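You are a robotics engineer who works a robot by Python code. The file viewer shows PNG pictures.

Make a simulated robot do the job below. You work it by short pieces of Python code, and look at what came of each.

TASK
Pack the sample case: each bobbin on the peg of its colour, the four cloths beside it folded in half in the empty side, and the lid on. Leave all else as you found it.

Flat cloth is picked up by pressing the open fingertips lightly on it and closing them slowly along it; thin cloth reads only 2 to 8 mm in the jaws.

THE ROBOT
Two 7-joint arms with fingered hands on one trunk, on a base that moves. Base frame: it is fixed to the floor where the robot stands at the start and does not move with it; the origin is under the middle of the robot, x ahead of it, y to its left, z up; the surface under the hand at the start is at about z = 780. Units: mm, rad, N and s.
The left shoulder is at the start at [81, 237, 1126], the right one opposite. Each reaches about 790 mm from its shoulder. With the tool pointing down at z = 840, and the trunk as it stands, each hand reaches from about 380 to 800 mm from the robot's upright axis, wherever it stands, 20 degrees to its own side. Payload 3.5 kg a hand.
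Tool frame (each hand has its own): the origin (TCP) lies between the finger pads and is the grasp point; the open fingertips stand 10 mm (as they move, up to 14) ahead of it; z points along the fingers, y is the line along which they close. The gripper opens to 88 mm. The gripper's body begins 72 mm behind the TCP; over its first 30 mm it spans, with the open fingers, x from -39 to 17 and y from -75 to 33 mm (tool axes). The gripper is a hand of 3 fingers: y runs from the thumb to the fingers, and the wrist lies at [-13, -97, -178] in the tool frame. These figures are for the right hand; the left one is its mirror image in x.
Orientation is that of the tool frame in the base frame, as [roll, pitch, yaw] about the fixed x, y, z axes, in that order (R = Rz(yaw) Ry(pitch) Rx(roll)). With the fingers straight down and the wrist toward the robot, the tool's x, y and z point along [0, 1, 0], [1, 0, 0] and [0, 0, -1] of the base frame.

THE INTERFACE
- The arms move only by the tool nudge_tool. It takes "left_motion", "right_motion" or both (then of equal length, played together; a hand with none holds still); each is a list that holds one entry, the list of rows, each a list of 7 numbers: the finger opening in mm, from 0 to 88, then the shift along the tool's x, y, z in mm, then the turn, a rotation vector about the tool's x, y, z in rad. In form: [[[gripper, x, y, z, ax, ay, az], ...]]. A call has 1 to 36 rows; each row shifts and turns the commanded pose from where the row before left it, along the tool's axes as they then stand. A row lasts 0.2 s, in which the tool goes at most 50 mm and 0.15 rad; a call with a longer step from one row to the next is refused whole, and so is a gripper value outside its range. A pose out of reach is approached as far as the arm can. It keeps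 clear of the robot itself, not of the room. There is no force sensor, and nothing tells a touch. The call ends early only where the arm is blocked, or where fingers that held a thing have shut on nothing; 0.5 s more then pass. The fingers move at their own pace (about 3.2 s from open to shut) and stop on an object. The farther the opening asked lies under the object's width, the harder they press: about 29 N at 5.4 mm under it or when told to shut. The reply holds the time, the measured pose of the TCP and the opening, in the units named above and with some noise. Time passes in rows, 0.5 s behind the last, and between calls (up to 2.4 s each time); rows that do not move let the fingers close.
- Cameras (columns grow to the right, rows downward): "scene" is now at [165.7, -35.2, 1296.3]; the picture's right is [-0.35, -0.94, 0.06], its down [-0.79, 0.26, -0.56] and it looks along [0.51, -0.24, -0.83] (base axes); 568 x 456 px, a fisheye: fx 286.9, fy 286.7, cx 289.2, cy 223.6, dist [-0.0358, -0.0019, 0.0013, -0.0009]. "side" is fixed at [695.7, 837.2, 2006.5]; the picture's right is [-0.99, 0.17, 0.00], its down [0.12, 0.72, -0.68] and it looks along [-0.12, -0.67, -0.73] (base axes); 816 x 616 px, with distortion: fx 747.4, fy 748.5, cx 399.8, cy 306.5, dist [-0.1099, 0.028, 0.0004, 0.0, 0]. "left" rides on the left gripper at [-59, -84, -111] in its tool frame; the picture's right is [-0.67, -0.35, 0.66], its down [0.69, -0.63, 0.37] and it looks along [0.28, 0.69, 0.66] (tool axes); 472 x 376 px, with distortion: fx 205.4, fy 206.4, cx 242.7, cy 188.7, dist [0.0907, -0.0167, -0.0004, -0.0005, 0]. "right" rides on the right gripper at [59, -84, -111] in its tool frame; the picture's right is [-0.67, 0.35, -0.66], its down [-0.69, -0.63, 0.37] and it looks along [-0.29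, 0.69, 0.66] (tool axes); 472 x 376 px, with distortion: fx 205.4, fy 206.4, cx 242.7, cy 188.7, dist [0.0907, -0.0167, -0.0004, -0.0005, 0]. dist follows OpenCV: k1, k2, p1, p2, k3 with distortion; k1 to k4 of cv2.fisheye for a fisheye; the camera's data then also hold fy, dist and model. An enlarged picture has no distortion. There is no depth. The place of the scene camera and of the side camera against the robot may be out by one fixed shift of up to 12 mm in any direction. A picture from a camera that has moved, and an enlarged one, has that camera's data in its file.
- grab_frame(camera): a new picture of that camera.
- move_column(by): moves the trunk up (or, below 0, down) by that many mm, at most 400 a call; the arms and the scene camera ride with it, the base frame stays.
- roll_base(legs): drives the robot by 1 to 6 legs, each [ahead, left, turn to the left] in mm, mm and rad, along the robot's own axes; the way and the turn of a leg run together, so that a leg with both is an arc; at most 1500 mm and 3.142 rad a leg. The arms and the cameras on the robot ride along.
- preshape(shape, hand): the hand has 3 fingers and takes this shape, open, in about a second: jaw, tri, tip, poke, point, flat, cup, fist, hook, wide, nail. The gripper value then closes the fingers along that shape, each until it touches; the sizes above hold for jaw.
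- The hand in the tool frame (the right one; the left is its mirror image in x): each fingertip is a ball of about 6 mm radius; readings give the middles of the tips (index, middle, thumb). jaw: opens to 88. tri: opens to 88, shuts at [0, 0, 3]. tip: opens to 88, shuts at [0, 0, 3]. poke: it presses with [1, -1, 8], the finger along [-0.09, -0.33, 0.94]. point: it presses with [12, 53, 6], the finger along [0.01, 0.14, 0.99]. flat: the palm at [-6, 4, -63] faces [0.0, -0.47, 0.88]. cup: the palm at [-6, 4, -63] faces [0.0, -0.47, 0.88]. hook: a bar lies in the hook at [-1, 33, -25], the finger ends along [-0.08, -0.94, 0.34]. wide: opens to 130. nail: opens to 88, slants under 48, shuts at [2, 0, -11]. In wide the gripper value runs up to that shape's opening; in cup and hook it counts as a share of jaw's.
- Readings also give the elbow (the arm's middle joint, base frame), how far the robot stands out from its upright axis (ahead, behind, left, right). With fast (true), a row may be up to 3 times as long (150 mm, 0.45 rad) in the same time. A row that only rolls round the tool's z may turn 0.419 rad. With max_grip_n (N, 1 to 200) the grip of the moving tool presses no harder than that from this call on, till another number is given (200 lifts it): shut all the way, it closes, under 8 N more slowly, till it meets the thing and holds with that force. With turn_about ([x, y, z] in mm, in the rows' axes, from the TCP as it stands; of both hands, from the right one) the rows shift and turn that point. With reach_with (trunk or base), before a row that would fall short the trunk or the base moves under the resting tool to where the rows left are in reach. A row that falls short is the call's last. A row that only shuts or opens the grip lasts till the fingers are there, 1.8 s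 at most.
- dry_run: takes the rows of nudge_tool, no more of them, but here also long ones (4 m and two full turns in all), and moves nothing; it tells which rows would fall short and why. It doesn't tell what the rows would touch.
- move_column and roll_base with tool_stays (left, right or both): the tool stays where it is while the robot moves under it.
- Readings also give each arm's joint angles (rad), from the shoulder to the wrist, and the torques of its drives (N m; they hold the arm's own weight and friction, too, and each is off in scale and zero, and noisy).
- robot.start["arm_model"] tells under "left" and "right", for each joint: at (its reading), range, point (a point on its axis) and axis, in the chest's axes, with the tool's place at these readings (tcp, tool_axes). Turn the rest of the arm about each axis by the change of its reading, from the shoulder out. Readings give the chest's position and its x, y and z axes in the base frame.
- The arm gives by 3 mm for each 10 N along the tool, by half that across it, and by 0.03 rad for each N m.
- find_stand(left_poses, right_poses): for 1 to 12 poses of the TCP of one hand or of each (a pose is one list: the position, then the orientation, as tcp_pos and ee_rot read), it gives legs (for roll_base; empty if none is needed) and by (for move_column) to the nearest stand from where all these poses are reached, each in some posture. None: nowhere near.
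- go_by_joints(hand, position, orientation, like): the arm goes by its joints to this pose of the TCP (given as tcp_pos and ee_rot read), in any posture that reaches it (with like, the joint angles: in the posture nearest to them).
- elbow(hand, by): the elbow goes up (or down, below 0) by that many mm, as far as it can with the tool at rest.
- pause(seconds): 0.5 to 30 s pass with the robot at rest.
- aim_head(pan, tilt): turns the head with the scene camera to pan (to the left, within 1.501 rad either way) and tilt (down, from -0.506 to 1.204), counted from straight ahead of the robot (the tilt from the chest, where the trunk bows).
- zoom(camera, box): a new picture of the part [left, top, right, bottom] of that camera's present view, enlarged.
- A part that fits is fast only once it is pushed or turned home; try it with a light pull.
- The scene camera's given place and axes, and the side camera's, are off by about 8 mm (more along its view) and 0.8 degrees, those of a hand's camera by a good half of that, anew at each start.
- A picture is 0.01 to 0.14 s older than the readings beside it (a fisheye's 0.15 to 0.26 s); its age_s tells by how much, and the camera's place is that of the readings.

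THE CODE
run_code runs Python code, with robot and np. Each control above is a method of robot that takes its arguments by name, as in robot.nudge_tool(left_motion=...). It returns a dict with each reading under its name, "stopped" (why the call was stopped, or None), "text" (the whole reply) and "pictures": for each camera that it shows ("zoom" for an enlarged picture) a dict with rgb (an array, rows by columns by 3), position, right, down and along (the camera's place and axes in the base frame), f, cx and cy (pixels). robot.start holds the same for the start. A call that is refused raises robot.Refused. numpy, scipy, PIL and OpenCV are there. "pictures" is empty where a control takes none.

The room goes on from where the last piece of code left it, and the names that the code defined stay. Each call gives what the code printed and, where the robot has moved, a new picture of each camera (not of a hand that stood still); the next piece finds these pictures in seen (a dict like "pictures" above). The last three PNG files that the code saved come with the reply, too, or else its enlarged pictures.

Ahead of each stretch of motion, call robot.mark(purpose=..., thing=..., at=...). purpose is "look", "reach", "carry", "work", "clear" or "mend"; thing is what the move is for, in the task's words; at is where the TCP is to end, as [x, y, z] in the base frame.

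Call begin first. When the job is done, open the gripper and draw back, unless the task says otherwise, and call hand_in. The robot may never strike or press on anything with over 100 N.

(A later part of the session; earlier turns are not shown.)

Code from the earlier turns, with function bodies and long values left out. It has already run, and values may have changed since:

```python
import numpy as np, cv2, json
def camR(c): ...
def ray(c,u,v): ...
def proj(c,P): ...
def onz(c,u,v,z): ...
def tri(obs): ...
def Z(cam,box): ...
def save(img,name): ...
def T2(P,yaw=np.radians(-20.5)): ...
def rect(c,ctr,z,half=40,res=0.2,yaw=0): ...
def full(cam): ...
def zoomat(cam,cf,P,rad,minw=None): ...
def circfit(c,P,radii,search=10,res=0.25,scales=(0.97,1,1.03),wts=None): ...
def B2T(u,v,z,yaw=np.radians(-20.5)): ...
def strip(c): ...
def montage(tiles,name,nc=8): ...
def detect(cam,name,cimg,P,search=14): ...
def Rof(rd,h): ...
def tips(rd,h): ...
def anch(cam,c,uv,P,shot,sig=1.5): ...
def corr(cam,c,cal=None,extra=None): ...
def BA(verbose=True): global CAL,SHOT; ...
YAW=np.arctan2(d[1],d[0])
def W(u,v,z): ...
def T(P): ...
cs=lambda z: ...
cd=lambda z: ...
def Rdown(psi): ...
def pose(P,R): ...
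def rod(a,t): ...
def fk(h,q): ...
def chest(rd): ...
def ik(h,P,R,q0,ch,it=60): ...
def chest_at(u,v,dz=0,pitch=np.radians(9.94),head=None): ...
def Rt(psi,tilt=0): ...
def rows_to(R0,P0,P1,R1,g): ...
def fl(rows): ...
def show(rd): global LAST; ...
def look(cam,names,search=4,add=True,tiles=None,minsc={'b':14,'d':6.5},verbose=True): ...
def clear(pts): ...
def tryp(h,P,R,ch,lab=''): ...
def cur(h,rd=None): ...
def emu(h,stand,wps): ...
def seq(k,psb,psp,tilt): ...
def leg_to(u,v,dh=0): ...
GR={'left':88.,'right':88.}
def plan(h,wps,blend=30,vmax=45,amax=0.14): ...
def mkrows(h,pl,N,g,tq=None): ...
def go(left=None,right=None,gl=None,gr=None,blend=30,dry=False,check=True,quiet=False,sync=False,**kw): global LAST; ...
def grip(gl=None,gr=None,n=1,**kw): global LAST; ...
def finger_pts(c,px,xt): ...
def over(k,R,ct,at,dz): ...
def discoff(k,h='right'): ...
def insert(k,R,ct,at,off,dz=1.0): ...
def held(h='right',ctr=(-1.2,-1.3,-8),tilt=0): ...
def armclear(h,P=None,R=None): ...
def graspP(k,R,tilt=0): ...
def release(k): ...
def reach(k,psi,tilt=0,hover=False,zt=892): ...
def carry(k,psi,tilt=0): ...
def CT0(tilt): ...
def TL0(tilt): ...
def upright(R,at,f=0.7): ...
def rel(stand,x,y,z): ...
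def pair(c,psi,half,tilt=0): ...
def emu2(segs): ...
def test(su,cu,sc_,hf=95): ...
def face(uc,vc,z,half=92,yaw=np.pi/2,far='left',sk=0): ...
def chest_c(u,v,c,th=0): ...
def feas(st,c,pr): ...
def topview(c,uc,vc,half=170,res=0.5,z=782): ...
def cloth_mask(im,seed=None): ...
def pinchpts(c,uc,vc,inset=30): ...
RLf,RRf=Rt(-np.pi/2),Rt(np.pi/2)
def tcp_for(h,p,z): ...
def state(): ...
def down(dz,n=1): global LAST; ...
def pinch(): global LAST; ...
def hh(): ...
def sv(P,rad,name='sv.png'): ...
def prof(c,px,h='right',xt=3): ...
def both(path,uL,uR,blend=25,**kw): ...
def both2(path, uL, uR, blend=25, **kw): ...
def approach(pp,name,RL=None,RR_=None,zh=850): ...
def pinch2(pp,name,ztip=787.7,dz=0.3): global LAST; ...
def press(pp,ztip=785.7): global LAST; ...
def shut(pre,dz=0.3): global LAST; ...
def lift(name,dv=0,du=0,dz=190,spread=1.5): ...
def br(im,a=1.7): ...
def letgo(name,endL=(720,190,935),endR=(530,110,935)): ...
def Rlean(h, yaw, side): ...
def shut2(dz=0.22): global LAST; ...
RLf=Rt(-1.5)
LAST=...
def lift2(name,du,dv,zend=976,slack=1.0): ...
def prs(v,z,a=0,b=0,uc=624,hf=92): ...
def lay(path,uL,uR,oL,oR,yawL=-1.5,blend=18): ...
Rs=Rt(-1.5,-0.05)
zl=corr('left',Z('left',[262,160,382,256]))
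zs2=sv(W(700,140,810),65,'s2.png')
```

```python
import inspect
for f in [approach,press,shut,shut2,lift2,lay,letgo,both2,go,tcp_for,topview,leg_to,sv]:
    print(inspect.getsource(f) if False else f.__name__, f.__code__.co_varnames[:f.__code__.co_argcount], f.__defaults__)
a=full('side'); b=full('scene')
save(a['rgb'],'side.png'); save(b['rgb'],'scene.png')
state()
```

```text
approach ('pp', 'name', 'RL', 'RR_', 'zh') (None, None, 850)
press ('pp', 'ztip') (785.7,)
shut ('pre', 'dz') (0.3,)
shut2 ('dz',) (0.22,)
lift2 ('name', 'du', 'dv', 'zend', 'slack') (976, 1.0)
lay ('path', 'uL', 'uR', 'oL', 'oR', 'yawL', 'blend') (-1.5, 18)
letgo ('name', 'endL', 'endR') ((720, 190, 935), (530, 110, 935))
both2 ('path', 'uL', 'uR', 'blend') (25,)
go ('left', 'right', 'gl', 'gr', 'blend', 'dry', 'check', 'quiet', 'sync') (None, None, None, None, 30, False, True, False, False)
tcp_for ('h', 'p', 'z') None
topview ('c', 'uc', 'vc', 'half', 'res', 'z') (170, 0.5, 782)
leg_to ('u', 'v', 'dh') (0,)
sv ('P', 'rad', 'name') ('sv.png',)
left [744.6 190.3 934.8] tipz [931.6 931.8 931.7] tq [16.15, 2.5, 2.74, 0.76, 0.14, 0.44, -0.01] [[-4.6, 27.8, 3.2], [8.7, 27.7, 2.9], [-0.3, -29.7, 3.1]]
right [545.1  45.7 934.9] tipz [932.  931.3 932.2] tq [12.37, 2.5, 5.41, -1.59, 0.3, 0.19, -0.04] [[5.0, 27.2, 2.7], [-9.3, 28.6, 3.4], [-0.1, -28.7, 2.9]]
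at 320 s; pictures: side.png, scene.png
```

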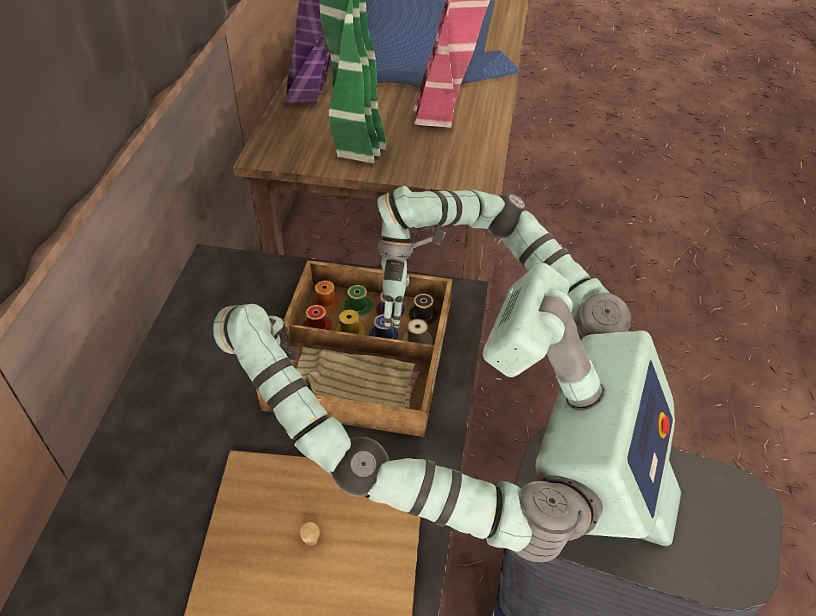

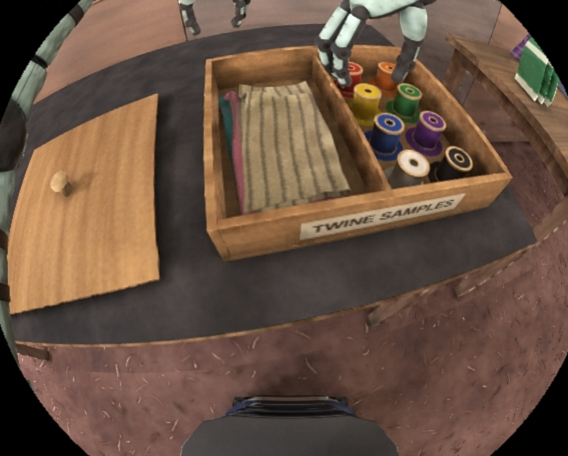

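```python
import dis,io
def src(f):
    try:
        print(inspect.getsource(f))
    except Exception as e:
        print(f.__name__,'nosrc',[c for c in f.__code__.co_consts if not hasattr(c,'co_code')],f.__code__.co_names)
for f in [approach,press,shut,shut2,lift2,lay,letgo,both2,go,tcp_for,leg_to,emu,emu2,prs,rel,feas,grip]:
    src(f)
print(np.round(RLf,3)); print(np.round(Rt(-1.38,0),3)); print(GR)
```

```text
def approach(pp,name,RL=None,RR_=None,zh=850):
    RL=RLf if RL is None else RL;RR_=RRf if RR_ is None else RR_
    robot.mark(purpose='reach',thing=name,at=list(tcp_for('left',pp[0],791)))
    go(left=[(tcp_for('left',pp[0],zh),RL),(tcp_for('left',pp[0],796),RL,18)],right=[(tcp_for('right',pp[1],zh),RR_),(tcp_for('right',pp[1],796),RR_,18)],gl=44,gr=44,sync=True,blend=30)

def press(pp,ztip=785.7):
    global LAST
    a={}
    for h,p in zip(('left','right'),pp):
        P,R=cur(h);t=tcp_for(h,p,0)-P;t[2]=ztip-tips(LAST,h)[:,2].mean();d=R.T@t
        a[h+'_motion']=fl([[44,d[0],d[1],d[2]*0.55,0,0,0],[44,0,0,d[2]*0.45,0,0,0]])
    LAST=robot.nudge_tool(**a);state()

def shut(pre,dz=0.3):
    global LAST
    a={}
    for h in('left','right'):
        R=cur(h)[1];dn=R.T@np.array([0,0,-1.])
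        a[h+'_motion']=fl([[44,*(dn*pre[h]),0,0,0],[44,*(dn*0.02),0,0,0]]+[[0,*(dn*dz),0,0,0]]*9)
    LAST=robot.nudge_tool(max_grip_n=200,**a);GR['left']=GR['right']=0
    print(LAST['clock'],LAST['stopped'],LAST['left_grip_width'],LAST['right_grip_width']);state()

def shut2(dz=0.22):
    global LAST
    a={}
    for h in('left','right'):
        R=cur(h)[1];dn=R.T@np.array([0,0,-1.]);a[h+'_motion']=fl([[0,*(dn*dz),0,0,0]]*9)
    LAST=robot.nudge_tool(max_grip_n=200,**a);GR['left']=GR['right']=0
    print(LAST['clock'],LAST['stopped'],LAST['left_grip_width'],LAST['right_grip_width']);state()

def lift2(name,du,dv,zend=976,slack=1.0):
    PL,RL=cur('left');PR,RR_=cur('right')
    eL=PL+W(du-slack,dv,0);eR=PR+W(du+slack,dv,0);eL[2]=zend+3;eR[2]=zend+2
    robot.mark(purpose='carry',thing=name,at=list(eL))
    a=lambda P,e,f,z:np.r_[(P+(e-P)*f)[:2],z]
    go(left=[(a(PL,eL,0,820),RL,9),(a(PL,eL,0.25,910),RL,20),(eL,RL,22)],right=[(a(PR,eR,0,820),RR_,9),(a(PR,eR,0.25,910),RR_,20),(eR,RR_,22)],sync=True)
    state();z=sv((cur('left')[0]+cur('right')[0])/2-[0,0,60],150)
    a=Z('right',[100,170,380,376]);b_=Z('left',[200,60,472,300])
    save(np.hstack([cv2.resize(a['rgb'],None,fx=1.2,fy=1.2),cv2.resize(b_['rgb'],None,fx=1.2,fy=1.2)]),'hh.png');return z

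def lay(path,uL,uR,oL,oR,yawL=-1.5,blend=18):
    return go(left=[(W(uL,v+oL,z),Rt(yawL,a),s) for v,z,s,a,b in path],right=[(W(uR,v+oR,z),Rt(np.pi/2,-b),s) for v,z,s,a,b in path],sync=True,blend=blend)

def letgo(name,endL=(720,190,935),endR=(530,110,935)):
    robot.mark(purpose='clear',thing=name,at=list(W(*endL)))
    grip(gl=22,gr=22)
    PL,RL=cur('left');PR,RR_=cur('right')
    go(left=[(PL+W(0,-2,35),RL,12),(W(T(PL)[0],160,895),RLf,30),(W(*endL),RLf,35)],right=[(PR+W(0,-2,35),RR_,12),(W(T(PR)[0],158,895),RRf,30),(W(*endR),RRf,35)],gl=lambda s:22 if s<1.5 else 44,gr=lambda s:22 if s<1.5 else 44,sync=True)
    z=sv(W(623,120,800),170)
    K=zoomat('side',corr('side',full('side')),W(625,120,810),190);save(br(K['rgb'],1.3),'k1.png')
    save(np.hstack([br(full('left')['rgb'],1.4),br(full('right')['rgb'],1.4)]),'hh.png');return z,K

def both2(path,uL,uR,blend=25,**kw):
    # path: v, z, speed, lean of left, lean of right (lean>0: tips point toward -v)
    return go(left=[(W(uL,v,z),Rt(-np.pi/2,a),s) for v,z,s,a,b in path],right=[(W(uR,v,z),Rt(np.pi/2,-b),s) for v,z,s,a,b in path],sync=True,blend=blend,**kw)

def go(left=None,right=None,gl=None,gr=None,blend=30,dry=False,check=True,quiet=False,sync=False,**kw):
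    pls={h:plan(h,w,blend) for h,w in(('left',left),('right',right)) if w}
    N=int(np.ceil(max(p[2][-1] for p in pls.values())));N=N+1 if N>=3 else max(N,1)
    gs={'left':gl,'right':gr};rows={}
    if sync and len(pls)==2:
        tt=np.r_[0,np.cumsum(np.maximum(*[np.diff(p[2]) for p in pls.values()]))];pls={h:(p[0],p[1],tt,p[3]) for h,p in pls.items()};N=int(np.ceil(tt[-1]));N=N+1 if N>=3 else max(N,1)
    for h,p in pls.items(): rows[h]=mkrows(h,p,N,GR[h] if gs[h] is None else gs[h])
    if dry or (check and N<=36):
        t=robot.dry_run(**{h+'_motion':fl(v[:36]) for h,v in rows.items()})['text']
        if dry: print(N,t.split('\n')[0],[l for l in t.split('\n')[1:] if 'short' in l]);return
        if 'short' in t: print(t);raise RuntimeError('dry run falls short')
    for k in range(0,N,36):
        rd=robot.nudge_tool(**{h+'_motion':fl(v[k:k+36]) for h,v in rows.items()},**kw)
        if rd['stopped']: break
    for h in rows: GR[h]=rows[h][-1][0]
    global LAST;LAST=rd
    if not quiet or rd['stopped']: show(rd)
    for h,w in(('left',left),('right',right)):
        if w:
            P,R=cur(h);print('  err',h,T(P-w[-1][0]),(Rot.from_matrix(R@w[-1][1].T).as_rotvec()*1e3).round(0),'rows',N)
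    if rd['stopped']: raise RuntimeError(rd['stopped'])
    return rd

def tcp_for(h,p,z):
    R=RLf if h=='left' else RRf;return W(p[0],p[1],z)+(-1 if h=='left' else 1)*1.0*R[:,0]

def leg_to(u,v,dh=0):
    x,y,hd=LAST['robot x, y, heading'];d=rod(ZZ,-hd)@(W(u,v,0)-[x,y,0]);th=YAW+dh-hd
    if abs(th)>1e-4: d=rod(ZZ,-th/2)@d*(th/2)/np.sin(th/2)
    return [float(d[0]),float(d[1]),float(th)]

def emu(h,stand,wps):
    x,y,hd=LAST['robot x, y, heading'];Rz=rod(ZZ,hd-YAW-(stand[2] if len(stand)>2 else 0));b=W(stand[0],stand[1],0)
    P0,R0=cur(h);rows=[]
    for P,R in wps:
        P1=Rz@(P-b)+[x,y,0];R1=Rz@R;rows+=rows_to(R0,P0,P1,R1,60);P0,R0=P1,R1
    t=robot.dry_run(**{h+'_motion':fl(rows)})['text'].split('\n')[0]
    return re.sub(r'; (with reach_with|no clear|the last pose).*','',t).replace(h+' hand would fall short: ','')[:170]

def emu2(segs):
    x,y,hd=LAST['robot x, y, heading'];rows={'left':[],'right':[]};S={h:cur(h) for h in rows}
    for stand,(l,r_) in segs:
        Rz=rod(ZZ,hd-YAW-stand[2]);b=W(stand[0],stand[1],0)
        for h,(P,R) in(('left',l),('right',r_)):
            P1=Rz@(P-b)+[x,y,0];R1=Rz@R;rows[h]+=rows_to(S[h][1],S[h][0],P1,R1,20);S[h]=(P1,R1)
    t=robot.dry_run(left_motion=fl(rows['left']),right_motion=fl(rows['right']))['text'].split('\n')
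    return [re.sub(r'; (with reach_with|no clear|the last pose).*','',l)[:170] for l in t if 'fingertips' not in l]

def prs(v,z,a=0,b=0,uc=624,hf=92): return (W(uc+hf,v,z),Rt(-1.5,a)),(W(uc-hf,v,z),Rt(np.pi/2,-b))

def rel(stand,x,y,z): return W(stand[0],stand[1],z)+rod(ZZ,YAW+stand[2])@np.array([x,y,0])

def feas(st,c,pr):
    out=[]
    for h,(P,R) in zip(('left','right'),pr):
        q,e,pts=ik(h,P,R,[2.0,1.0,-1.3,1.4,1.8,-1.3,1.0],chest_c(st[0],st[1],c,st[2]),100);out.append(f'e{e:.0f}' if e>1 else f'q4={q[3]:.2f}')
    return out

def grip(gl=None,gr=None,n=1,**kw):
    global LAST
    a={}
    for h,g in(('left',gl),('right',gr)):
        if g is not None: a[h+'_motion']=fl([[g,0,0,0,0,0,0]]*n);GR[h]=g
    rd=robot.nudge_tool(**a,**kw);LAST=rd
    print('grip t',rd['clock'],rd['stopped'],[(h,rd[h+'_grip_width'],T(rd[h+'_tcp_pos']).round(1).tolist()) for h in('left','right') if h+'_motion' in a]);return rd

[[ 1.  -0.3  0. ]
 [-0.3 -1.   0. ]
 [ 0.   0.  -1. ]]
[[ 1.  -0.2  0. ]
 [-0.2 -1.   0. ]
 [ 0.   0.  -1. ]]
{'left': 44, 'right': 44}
at 320 s; pictures: none, as the robot has not moved
```

```python
print([ (k,T(LAST[k]).round(0)) for k in LAST if 'elbow' in k])
robot.mark(purpose='reach',thing='green cloth',at=list(W(944,1141,791)))
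r=robot.roll_base(legs=[leg_to(141,1087,-0.2)]);show(r);LAST=r
z=sv(W(845,1147,782),210)
save(topview(z,845,1147,170),'top.png')
```

```text
[('left_elbow', array([524., 426., 993.])), ('right_elbow', array([ 356., -220.,  995.]))]
t 325.0 stopped: None
  left T [ 862.9 1062.9  934.9] g 43.0 elbow [ 638. 1294.  993.] q [2.22, 0.78, -0.95, 0.74, 2.48, -1.91, -0.1]
  right T [666.1 914.5 935.1] g 42.7 elbow [483. 643. 995.] q [2.17, 1.09, -1.02, 1.55, 2.81, -1.8, -0.1]
  base [ 134.5 1094.9] -0.18 trunk [-19.0, 435.0]
at 325 s; pictures: scene, right, left, side, sv.png, top.png
```

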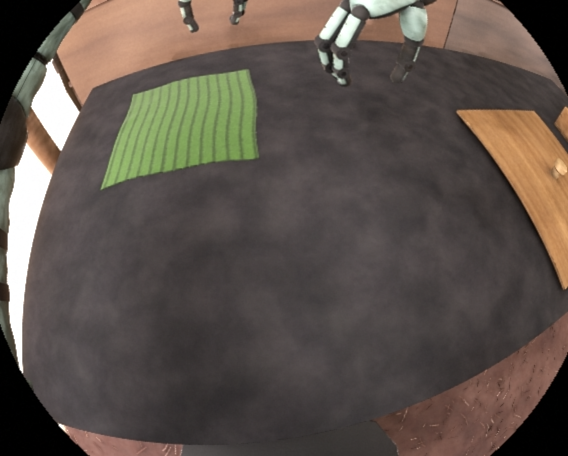

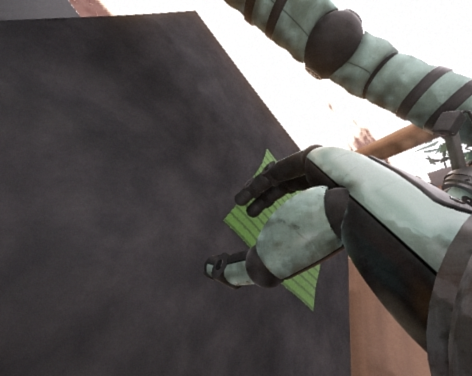

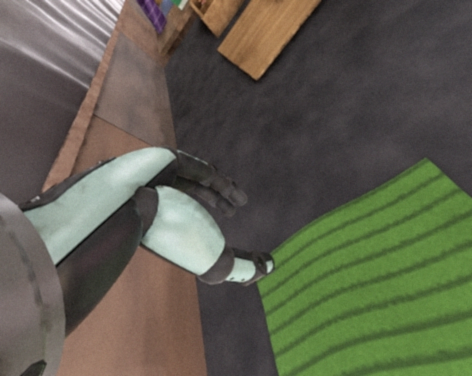

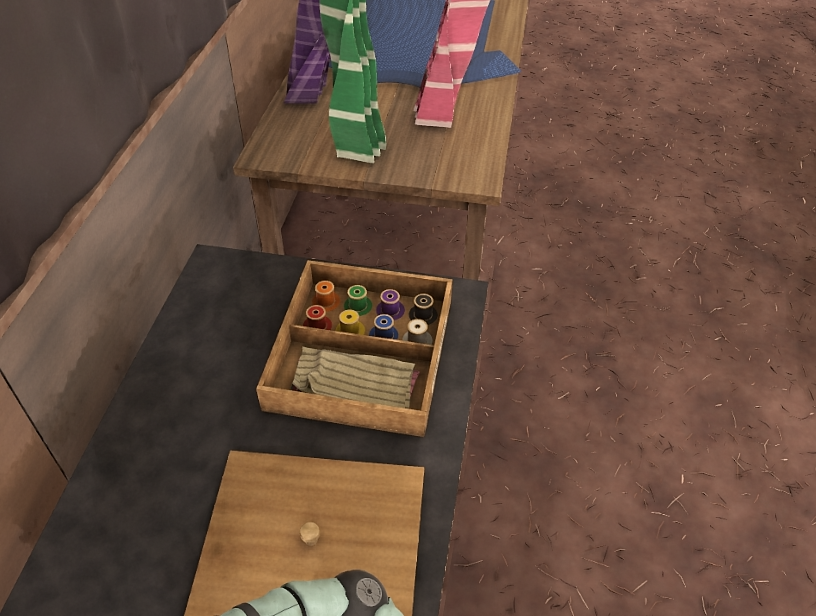

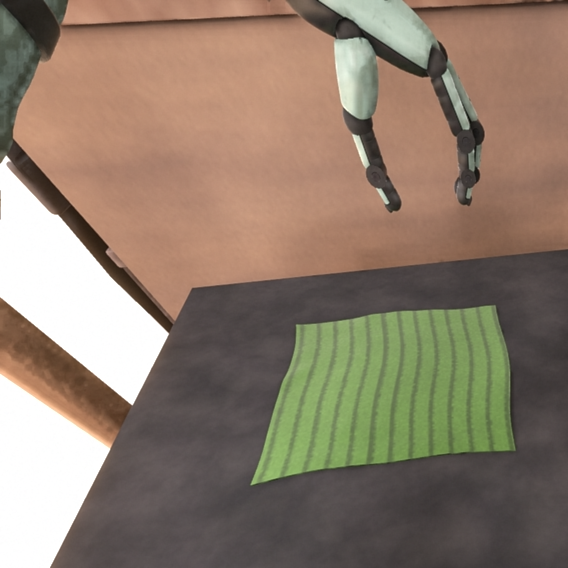

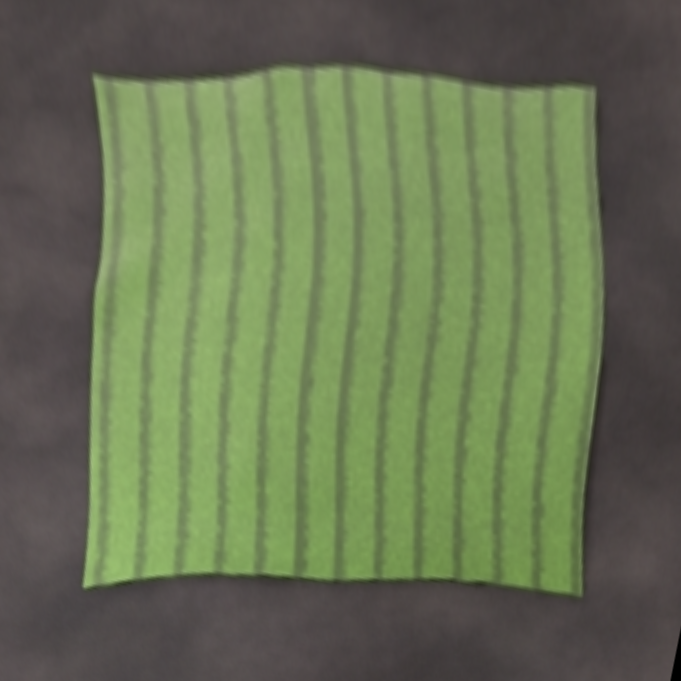

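```python
cl=corr('left',full('left'));cr=corr('right',full('right'))
save(np.hstack([topview(cl,845,1147,170),topview(cr,845,1147,170)]),'top2.png')
st=(134.5,1094.9,-0.18)
for yl in(-1.5,-1.38,-1.3):
    print(yl,feas(st,-180,((W(950,1142,789),Rt(yl,0)),(W(756,1148,789),Rt(np.pi/2,0)))))
```

```text
-1.5 ['e16', 'q4=0.96']
-1.38 ['e6', 'q4=0.96']
-1.3 ['q4=0.19', 'q4=0.96']
at 325 s; pictures: top2.png
```

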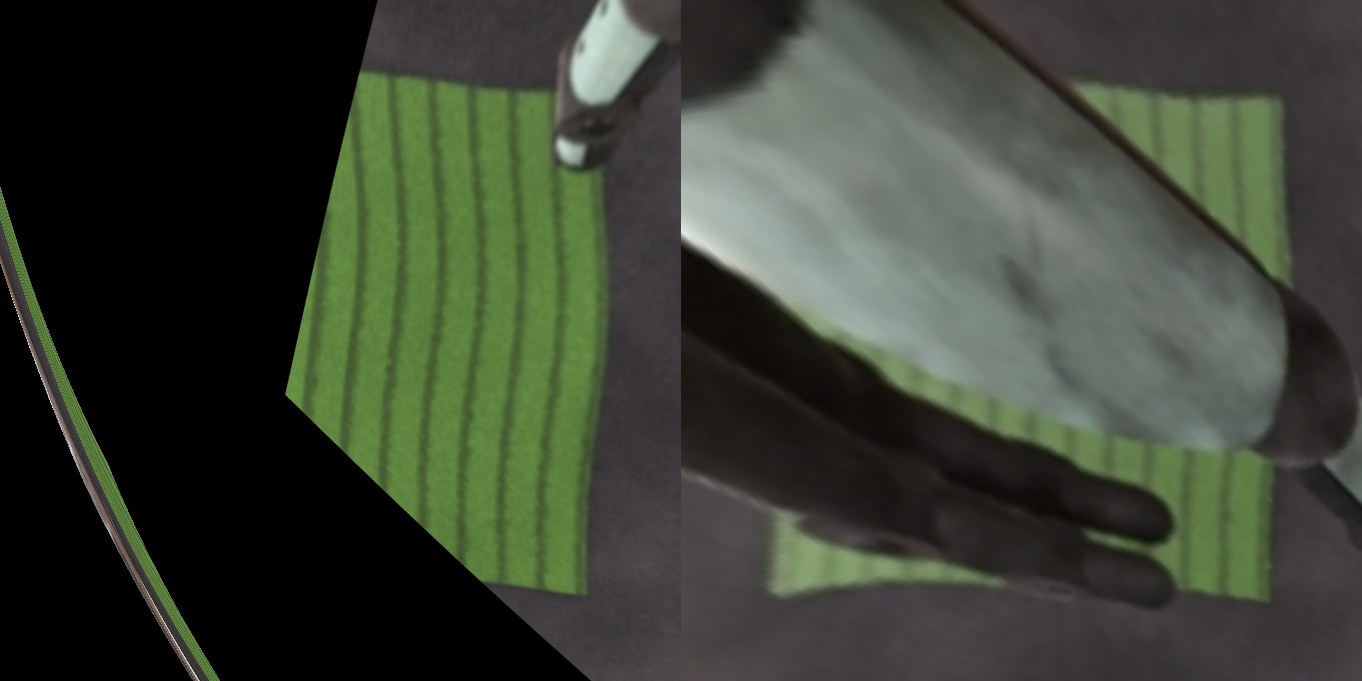

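```python
print(LAST['text'])
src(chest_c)
pp=[[946,1140],[755,1146.5]]
for st in [(134.5,1094.9,-0.18),(150,1090,-0.2),(160,1090,-0.2),(150,1100,-0.28),(145,1100,-0.3),(170,1090,-0.2),(180,1080,-0.2)]:
    for c in(-180,-200):
        print(st,c,[feas(st,c,((W(*pp[0],789),Rt(yl,0)),(W(*pp[1],789),Rt(np.pi/2,0)))) for yl in(-1.5,-1.38)])
```

```text
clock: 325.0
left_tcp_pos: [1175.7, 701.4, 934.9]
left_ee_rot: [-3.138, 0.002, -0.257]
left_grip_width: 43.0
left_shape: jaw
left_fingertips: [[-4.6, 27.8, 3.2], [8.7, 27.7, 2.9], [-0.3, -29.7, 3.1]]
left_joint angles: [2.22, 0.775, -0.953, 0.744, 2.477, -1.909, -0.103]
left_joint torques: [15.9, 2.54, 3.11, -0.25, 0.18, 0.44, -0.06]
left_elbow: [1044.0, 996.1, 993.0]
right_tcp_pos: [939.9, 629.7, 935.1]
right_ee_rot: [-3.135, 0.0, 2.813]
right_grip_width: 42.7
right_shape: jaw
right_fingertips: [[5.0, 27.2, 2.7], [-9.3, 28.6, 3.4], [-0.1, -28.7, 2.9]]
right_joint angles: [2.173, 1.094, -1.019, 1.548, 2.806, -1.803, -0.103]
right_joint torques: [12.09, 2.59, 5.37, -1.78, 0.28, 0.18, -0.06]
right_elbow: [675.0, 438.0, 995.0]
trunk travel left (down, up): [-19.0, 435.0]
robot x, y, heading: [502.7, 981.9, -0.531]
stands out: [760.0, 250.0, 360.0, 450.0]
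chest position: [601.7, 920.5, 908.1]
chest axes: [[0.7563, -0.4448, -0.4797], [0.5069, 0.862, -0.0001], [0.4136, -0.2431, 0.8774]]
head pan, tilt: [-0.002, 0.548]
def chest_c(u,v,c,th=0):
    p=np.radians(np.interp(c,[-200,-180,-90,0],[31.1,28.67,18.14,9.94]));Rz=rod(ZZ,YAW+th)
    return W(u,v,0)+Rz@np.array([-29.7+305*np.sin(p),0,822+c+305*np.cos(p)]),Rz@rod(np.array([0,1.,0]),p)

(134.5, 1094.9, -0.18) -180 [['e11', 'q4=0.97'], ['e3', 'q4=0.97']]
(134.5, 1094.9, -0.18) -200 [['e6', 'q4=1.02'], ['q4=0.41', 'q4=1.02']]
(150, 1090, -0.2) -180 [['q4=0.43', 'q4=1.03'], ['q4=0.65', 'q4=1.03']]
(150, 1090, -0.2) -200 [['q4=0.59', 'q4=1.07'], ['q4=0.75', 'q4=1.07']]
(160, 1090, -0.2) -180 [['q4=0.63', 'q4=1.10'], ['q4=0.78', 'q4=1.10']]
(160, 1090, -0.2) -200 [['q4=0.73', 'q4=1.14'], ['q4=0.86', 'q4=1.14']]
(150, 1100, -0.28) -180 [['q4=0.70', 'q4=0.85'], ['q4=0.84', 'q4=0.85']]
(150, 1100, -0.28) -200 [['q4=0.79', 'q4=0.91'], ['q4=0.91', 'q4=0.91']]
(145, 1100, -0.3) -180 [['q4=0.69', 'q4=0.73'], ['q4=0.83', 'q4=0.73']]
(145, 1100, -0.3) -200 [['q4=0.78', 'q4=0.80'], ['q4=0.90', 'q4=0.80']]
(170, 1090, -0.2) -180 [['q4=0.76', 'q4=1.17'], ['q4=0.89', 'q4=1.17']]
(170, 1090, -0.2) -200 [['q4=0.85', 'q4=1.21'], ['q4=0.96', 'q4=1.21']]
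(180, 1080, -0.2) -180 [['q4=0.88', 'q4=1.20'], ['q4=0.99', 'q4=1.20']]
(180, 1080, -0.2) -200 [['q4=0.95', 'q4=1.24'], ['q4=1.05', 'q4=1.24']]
at 325 s; pictures: none, as the robot has not moved
```

```python
r=robot.roll_base(legs=[leg_to(149,1090,-0.215)]);show(r);LAST=r
x,y,hd=LAST['robot x, y, heading'];st=(*T([x,y,0])[:2],hd-YAW)
print(st,[feas(st,-180,((W(*pp[0],789),Rt(yl,0)),(W(*pp[1],789),Rt(np.pi/2,0)))) for yl in(-1.5,-1.44,-1.38)])
z=sv(W(845,1147,782),210)
save(topview(z,845,1147,170),'top.png')
```

```text
t 326.4 stopped: None
  left T [ 876.  1033.4  935.3] g 43.0 elbow [ 659. 1272.  994.] q [2.22, 0.78, -0.95, 0.74, 2.48, -1.91, -0.1]
  right T [674.4 891.7 935.4] g 42.7 elbow [483. 627. 995.] q [2.17, 1.1, -1.02, 1.55, 2.81, -1.8, -0.1]
  base [ 144.5 1088.2] -0.212 trunk [-19.0, 435.0]
(np.float64(144.478368508984), np.float64(1088.2071866299093), np.float64(-0.21203634220437517)) [['q4=0.32', 'q4=0.95'], ['q4=0.50', 'q4=0.95'], ['q4=0.61', 'q4=0.95']]
at 326 s; pictures: scene, right, left, side, sv.png, top.png
```

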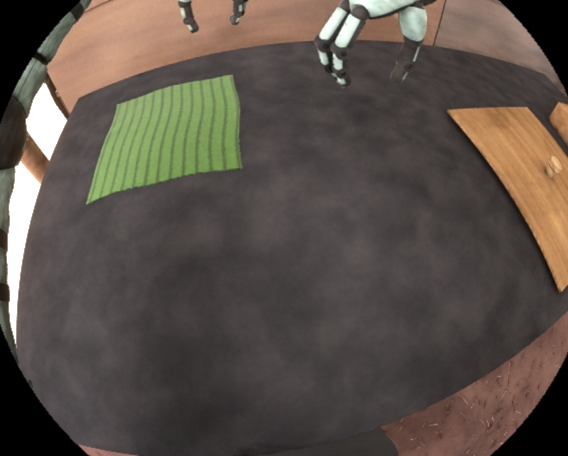

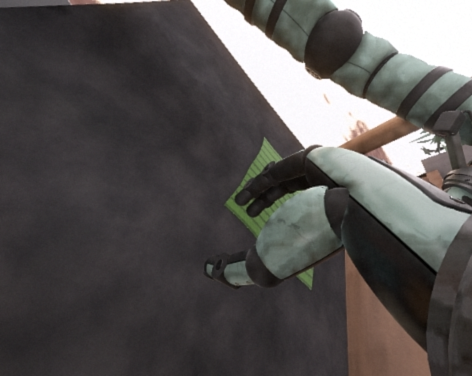

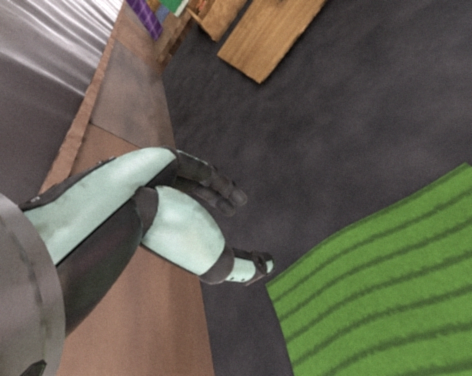

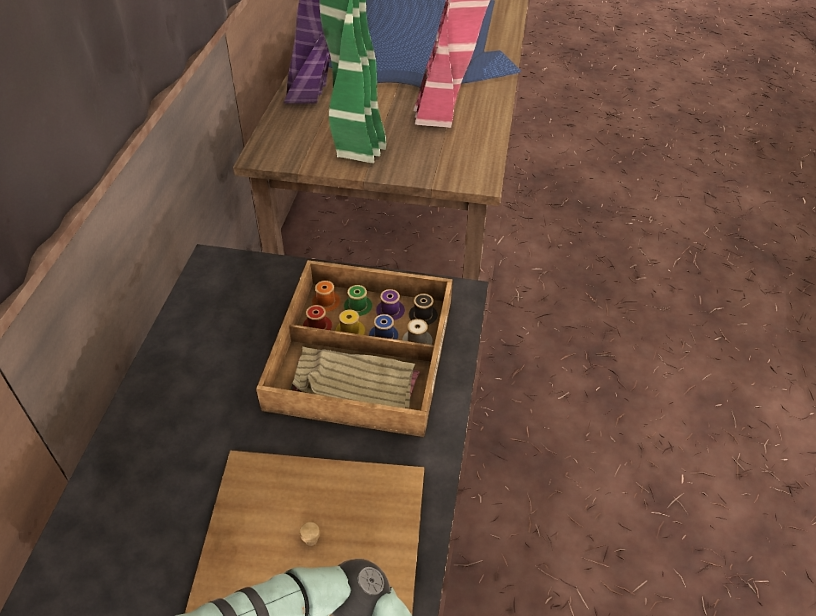

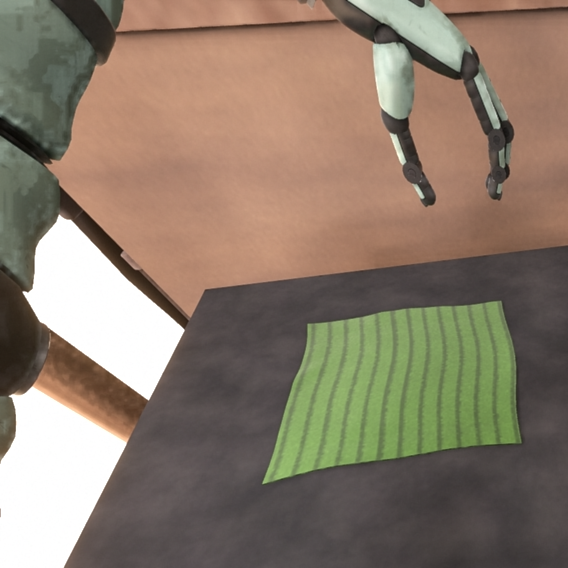

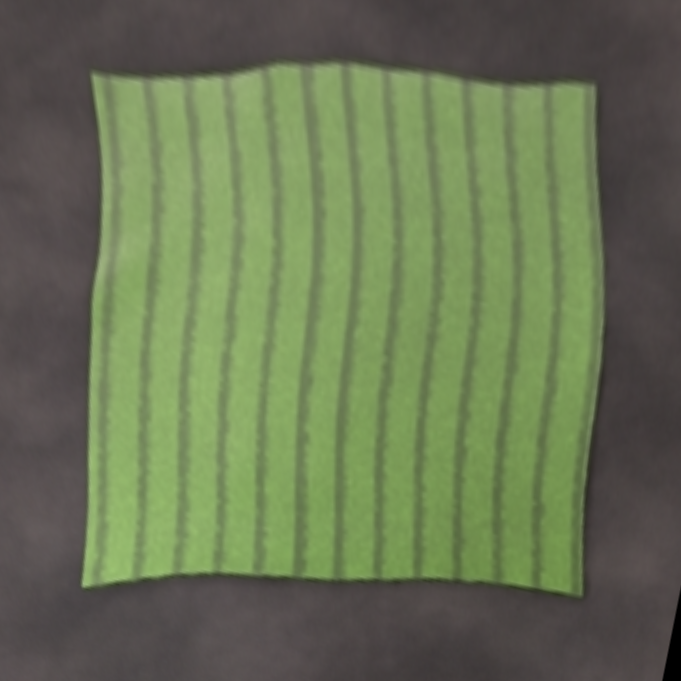

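```python
RLf=Rt(-1.39,0)
pp=[[946,1141],[755,1147]]
approach(pp,'green cloth');state()
cl=corr('left',full('left'));cr=corr('right',full('right'))
z=sv(W(850,1147,790),170)
save(np.hstack([topview(cl,900,1147,140),topview(cr,800,1147,140)]),'top2.png')
```

```text
t 329.8 stopped: None
  left T [ 945.3 1141.8  795.3] g 43.0 elbow [ 667. 1326.  918.] q [1.91, 0.89, -0.87, 0.7, 2.33, -1.73, -0.42]
  right T [ 754.8 1147.   795.5] g 42.7 elbow [571. 840. 932.] q [2.15, 0.29, -1.14, 0.98, 2.33, -1.44, -0.25]
  base [ 144.5 1088.2] -0.212 trunk [-19.0, 435.0]
   ["left joints allow a turn about the tool's z of: [0.0, -2.618]", "right joints allow a turn about the tool's z of: [1.745, -0.349]"]
  err left [ 0.3  1.  -0.7] [-1.  2. -1.] rows 11
  err right [ 0.8  0.  -0.5] [-5.  4. -2.] rows 11
left [ 945.3 1141.8  795.3] tipz [792.2 792.4 792.2] tq [16.2, 3.25, 3.63, 0.53, 0.2, 0.38, -0.05] [[-4.6, 27.8, 3.2], [8.7, 27.7, 2.9], [-0.3, -29.7, 3.1]]
right [ 754.8 1147.   795.5] tipz [792.7 791.9 792.8] tq [14.93, 4.41, 5.02, -0.44, 0.32, 0.15, -0.05] [[5.0, 27.2, 2.7], [-9.3, 28.6, 3.4], [-0.1, -28.7, 2.9]]
at 330 s; pictures: scene, right, left, side, sv.png, top2.png
```

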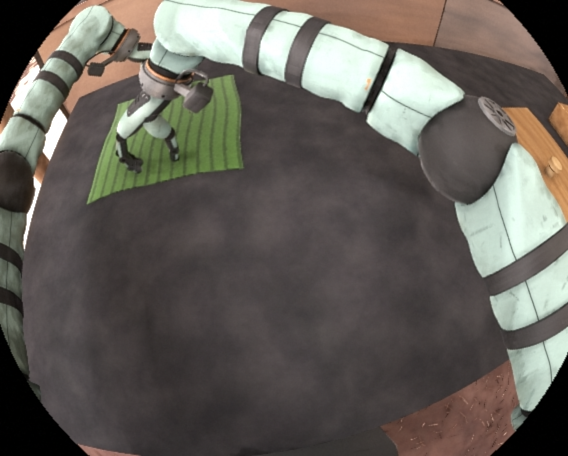

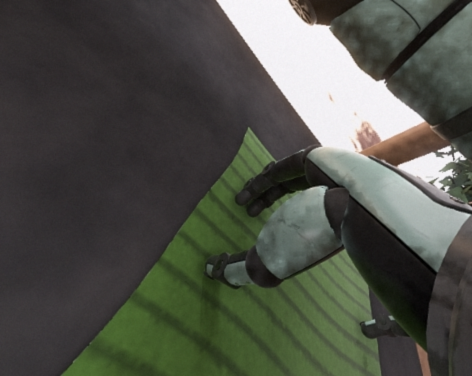

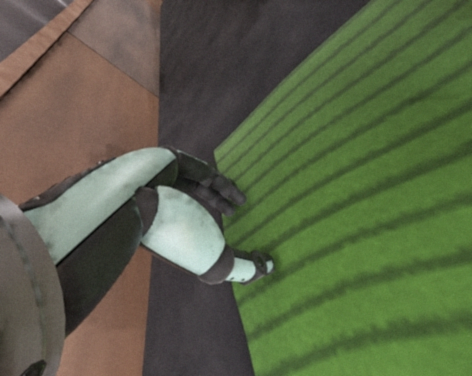

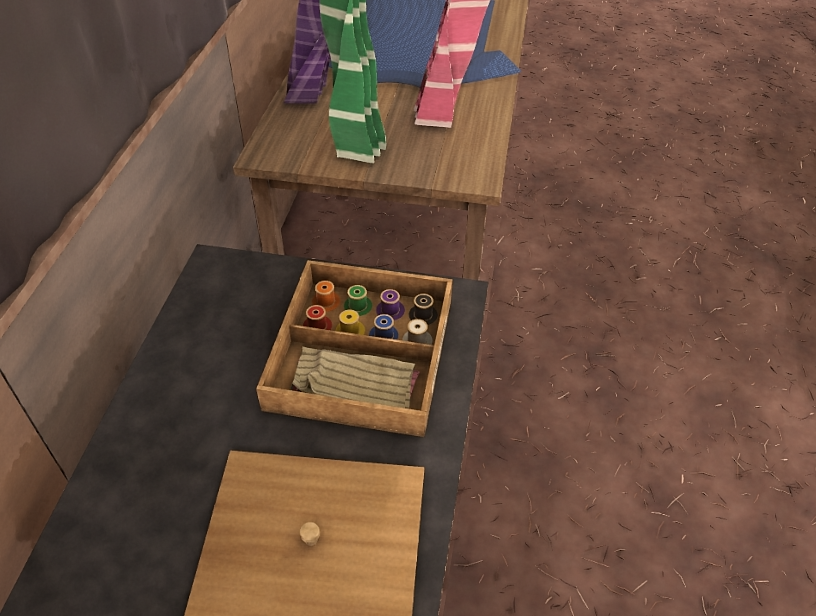

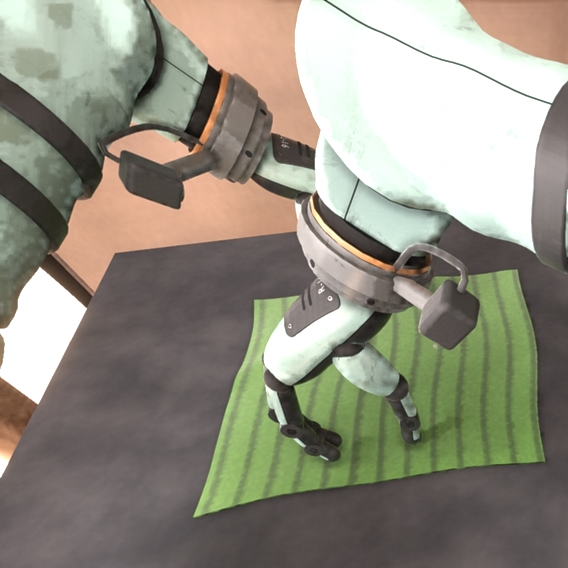

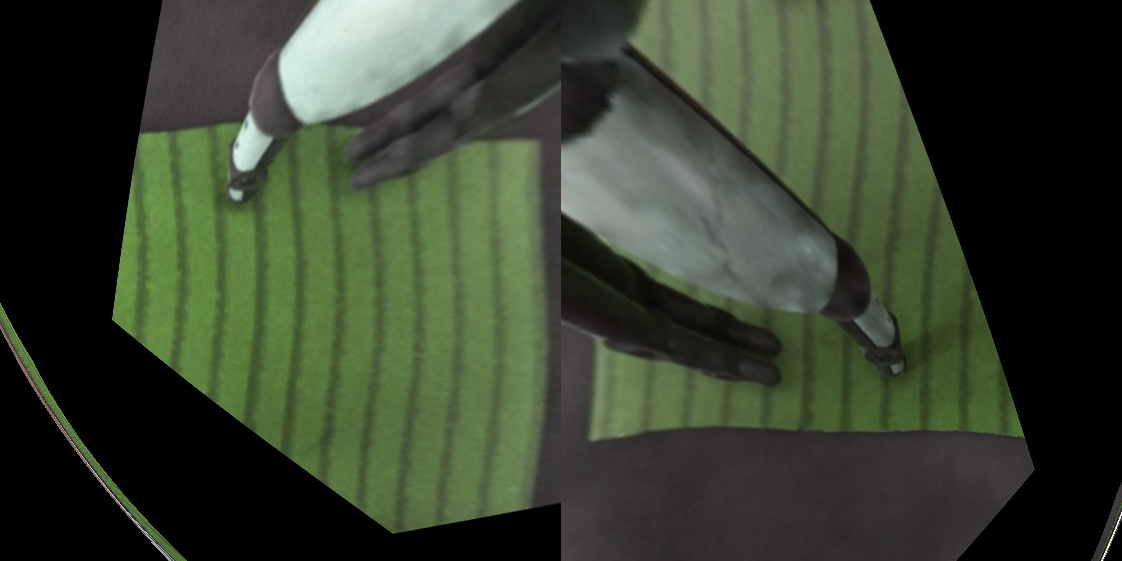

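```python
press(pp,785.7)
shut2(0.27)
z=sv(W(800,1147,790),110)
a=Z('right',[130,150,350,340]);b_=Z('left',[150,150,370,340])
save(np.hstack([br(a['rgb'],1.5),br(b_['rgb'],1.5)]),'hh.png')
```

```text
left [ 945.2 1140.8  790.6] tipz [787.5 787.8 787.4] tq [14.55, 2.65, 2.07, 0.78, 0.03, 0.0, -0.05] [[-4.6, 27.8, 3.2], [8.7, 27.7, 2.9], [-0.3, -29.7, 3.1]]
right [ 753.6 1147.1  790.5] tipz [787.7 787.  787.7] tq [13.12, 3.06, 4.07, -0.29, 0.13, -0.14, -0.07] [[5.0, 27.2, 2.7], [-9.3, 28.6, 3.4], [-0.1, -28.7, 2.9]]
335.9 None 1.0 0.0
left [ 944.2 1140.9  789.6] tipz [787.4 788.6 789.2] tq [12.52, 2.59, 1.14, -1.35, -0.74, 0.04, -0.21] [[-5.5, 10.3, 2.2], [10.1, -1.0, 1.0], [-1.1, 0.8, 0.4]]
right [ 752.9 1147.3  789.1] tipz [786.8 786.7 791. ] tq [12.54, 4.32, 2.83, -1.05, -0.38, -0.91, -0.14] [[5.5, 0.7, 2.3], [-9.8, -1.5, 2.4], [-1.4, 9.5, -1.9]]
at 337 s; pictures: scene, right, left, side, sv.png, hh.png
```

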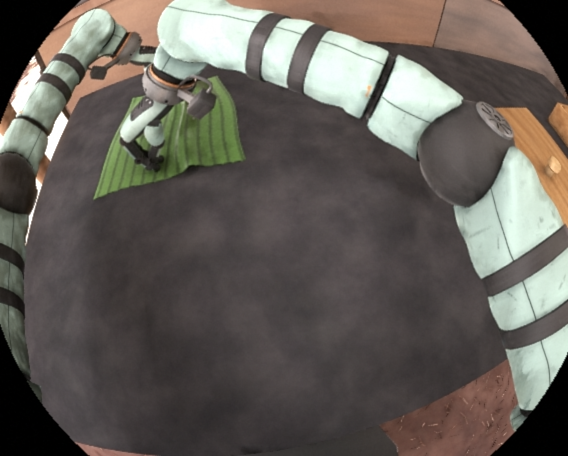

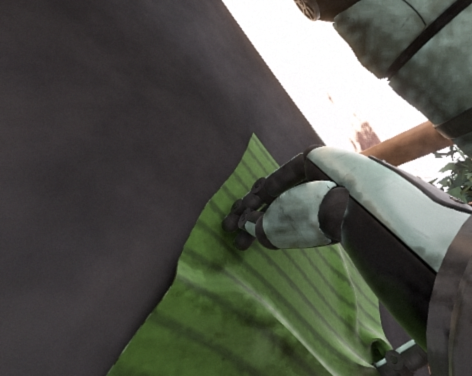

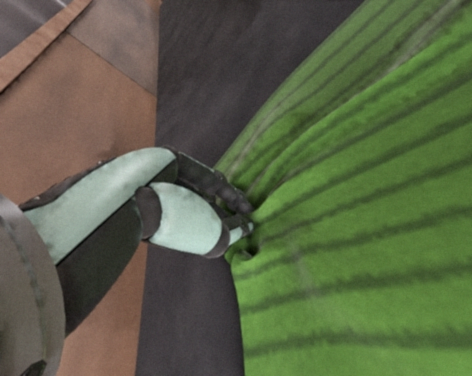

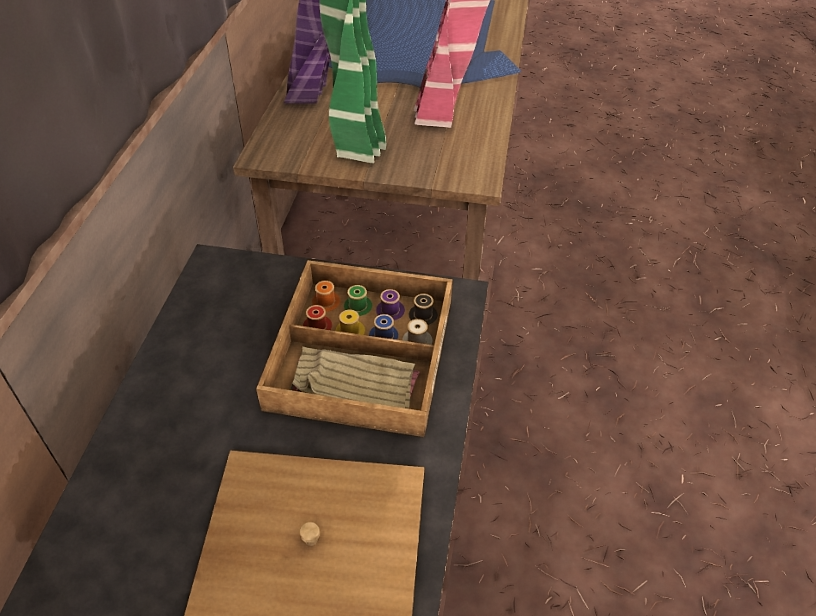

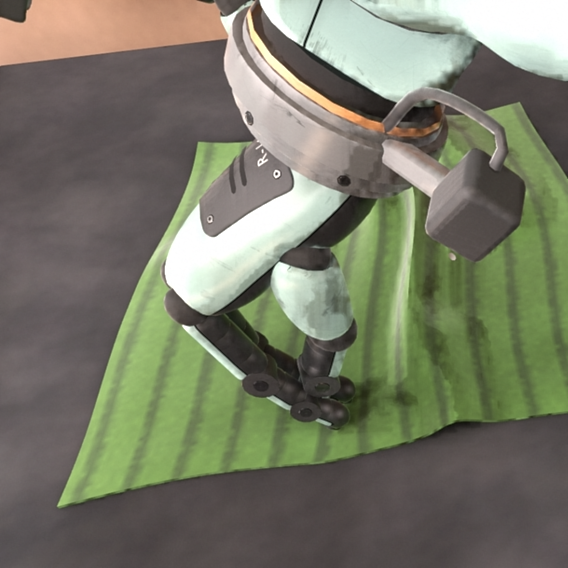

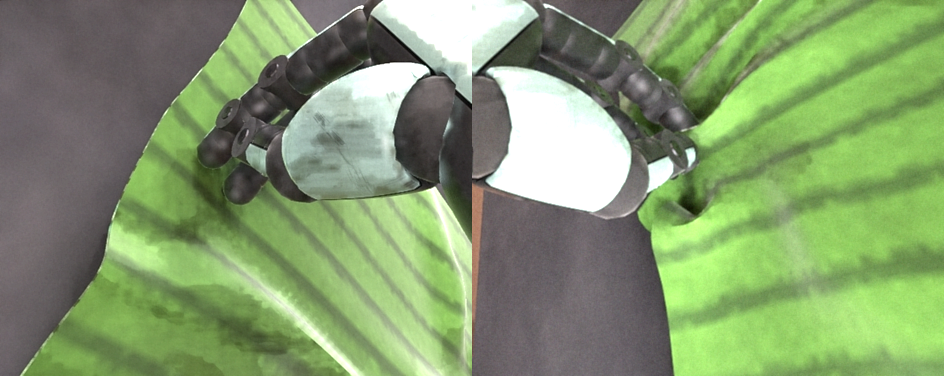

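```python
cr=corr('right',full('right'));z=sv(W(770,1135,785),150)
A=topview(z,790,1135,140);B=topview(cr,790,1135,140)
save(np.hstack([br(A,1.2),br(B,1.5)]),'top2.png')
a=Z('right',[90,170,330,376]);save(br(a['rgb'],1.5),'hh.png')
```

```text
at 337 s; pictures: sv.png, top2.png, hh.png
```

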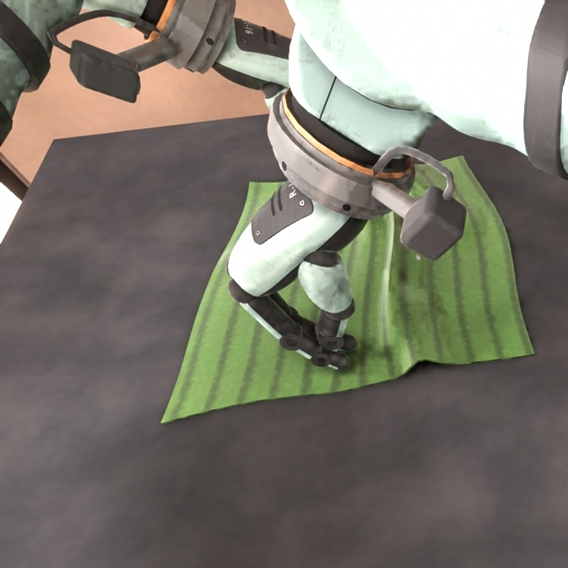

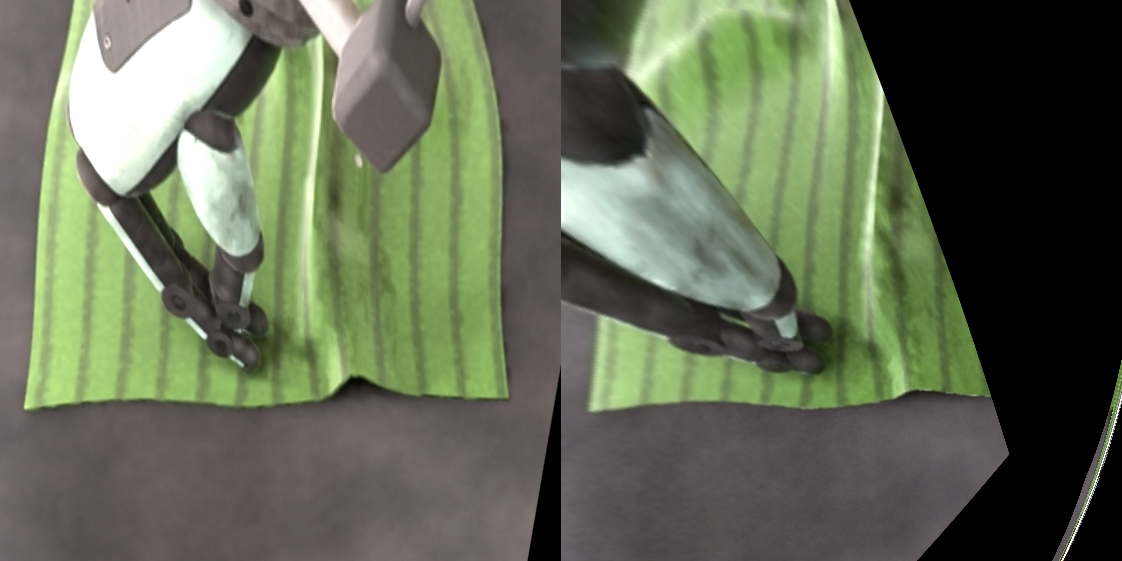

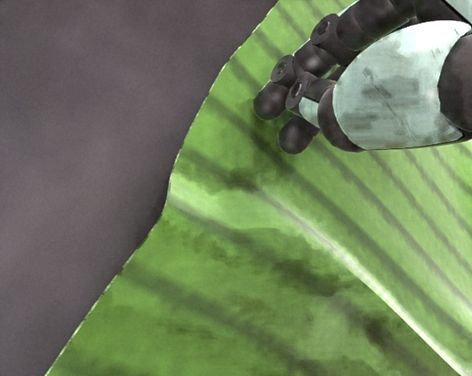

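```python
robot.mark(purpose='mend',thing='green cloth',at=list(W(755,1131,791)))
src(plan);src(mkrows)
RRt=RRf@rod(np.array([1.,0,0]),-0.010)
P,R=cur('right')
go(right=[(np.r_[P[:2],803],RRf,6),(tcp_for('right',[754,1131],803),RRt,4),(tcp_for('right',[754,1131],797),RRt,4)],gr=lambda s:0 if s<0.3 else 44,blend=3)
state()
cr=corr('right',full('right'));z=sv(W(770,1135,785),150)
A=topview(z,790,1135,140);B=topview(cr,790,1135,140)
save(np.hstack([br(A,1.2),br(B,1.5)]),'top2.png')
```

```text
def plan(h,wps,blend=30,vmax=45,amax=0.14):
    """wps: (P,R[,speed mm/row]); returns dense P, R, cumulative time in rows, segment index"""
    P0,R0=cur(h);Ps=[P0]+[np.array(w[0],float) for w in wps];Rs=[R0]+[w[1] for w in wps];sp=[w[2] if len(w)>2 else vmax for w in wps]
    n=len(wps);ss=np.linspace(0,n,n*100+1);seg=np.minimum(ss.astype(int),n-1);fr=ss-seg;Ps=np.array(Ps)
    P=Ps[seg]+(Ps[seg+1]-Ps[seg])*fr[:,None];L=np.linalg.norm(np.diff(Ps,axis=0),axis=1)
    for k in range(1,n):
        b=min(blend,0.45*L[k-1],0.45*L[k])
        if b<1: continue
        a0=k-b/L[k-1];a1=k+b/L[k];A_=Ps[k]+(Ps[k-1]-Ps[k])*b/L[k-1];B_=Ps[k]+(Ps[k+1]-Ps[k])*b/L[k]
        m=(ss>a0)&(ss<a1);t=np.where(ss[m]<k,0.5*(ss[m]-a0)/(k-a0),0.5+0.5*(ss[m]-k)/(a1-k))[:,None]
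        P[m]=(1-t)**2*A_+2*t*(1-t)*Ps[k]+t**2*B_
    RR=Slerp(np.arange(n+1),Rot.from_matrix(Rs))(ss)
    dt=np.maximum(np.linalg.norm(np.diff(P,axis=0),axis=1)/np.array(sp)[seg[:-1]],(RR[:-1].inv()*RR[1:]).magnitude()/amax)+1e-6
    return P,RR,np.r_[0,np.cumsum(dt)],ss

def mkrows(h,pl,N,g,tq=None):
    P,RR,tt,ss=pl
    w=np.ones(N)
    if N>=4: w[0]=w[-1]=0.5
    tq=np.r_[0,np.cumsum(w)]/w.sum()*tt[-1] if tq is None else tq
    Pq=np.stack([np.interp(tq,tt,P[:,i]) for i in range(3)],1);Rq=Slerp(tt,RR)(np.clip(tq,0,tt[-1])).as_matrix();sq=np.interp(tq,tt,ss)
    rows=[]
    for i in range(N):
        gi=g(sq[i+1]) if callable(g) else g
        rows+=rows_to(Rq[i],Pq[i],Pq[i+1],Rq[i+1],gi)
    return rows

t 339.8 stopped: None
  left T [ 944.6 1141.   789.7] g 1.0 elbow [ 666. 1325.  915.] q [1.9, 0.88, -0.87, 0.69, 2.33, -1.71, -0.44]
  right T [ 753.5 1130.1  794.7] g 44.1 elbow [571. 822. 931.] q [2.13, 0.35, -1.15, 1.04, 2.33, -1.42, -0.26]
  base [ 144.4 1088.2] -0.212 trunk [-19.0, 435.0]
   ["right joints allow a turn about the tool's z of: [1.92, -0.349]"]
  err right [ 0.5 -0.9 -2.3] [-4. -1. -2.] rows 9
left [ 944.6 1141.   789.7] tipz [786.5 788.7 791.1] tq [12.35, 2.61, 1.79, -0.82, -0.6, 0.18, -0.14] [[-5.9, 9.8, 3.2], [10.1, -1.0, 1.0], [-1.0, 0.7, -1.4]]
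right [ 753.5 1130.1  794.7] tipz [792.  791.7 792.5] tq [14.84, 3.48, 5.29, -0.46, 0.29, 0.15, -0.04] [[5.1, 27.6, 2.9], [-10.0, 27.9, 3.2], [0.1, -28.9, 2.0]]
at 340 s; pictures: scene, right, side, sv.png, top2.png
```

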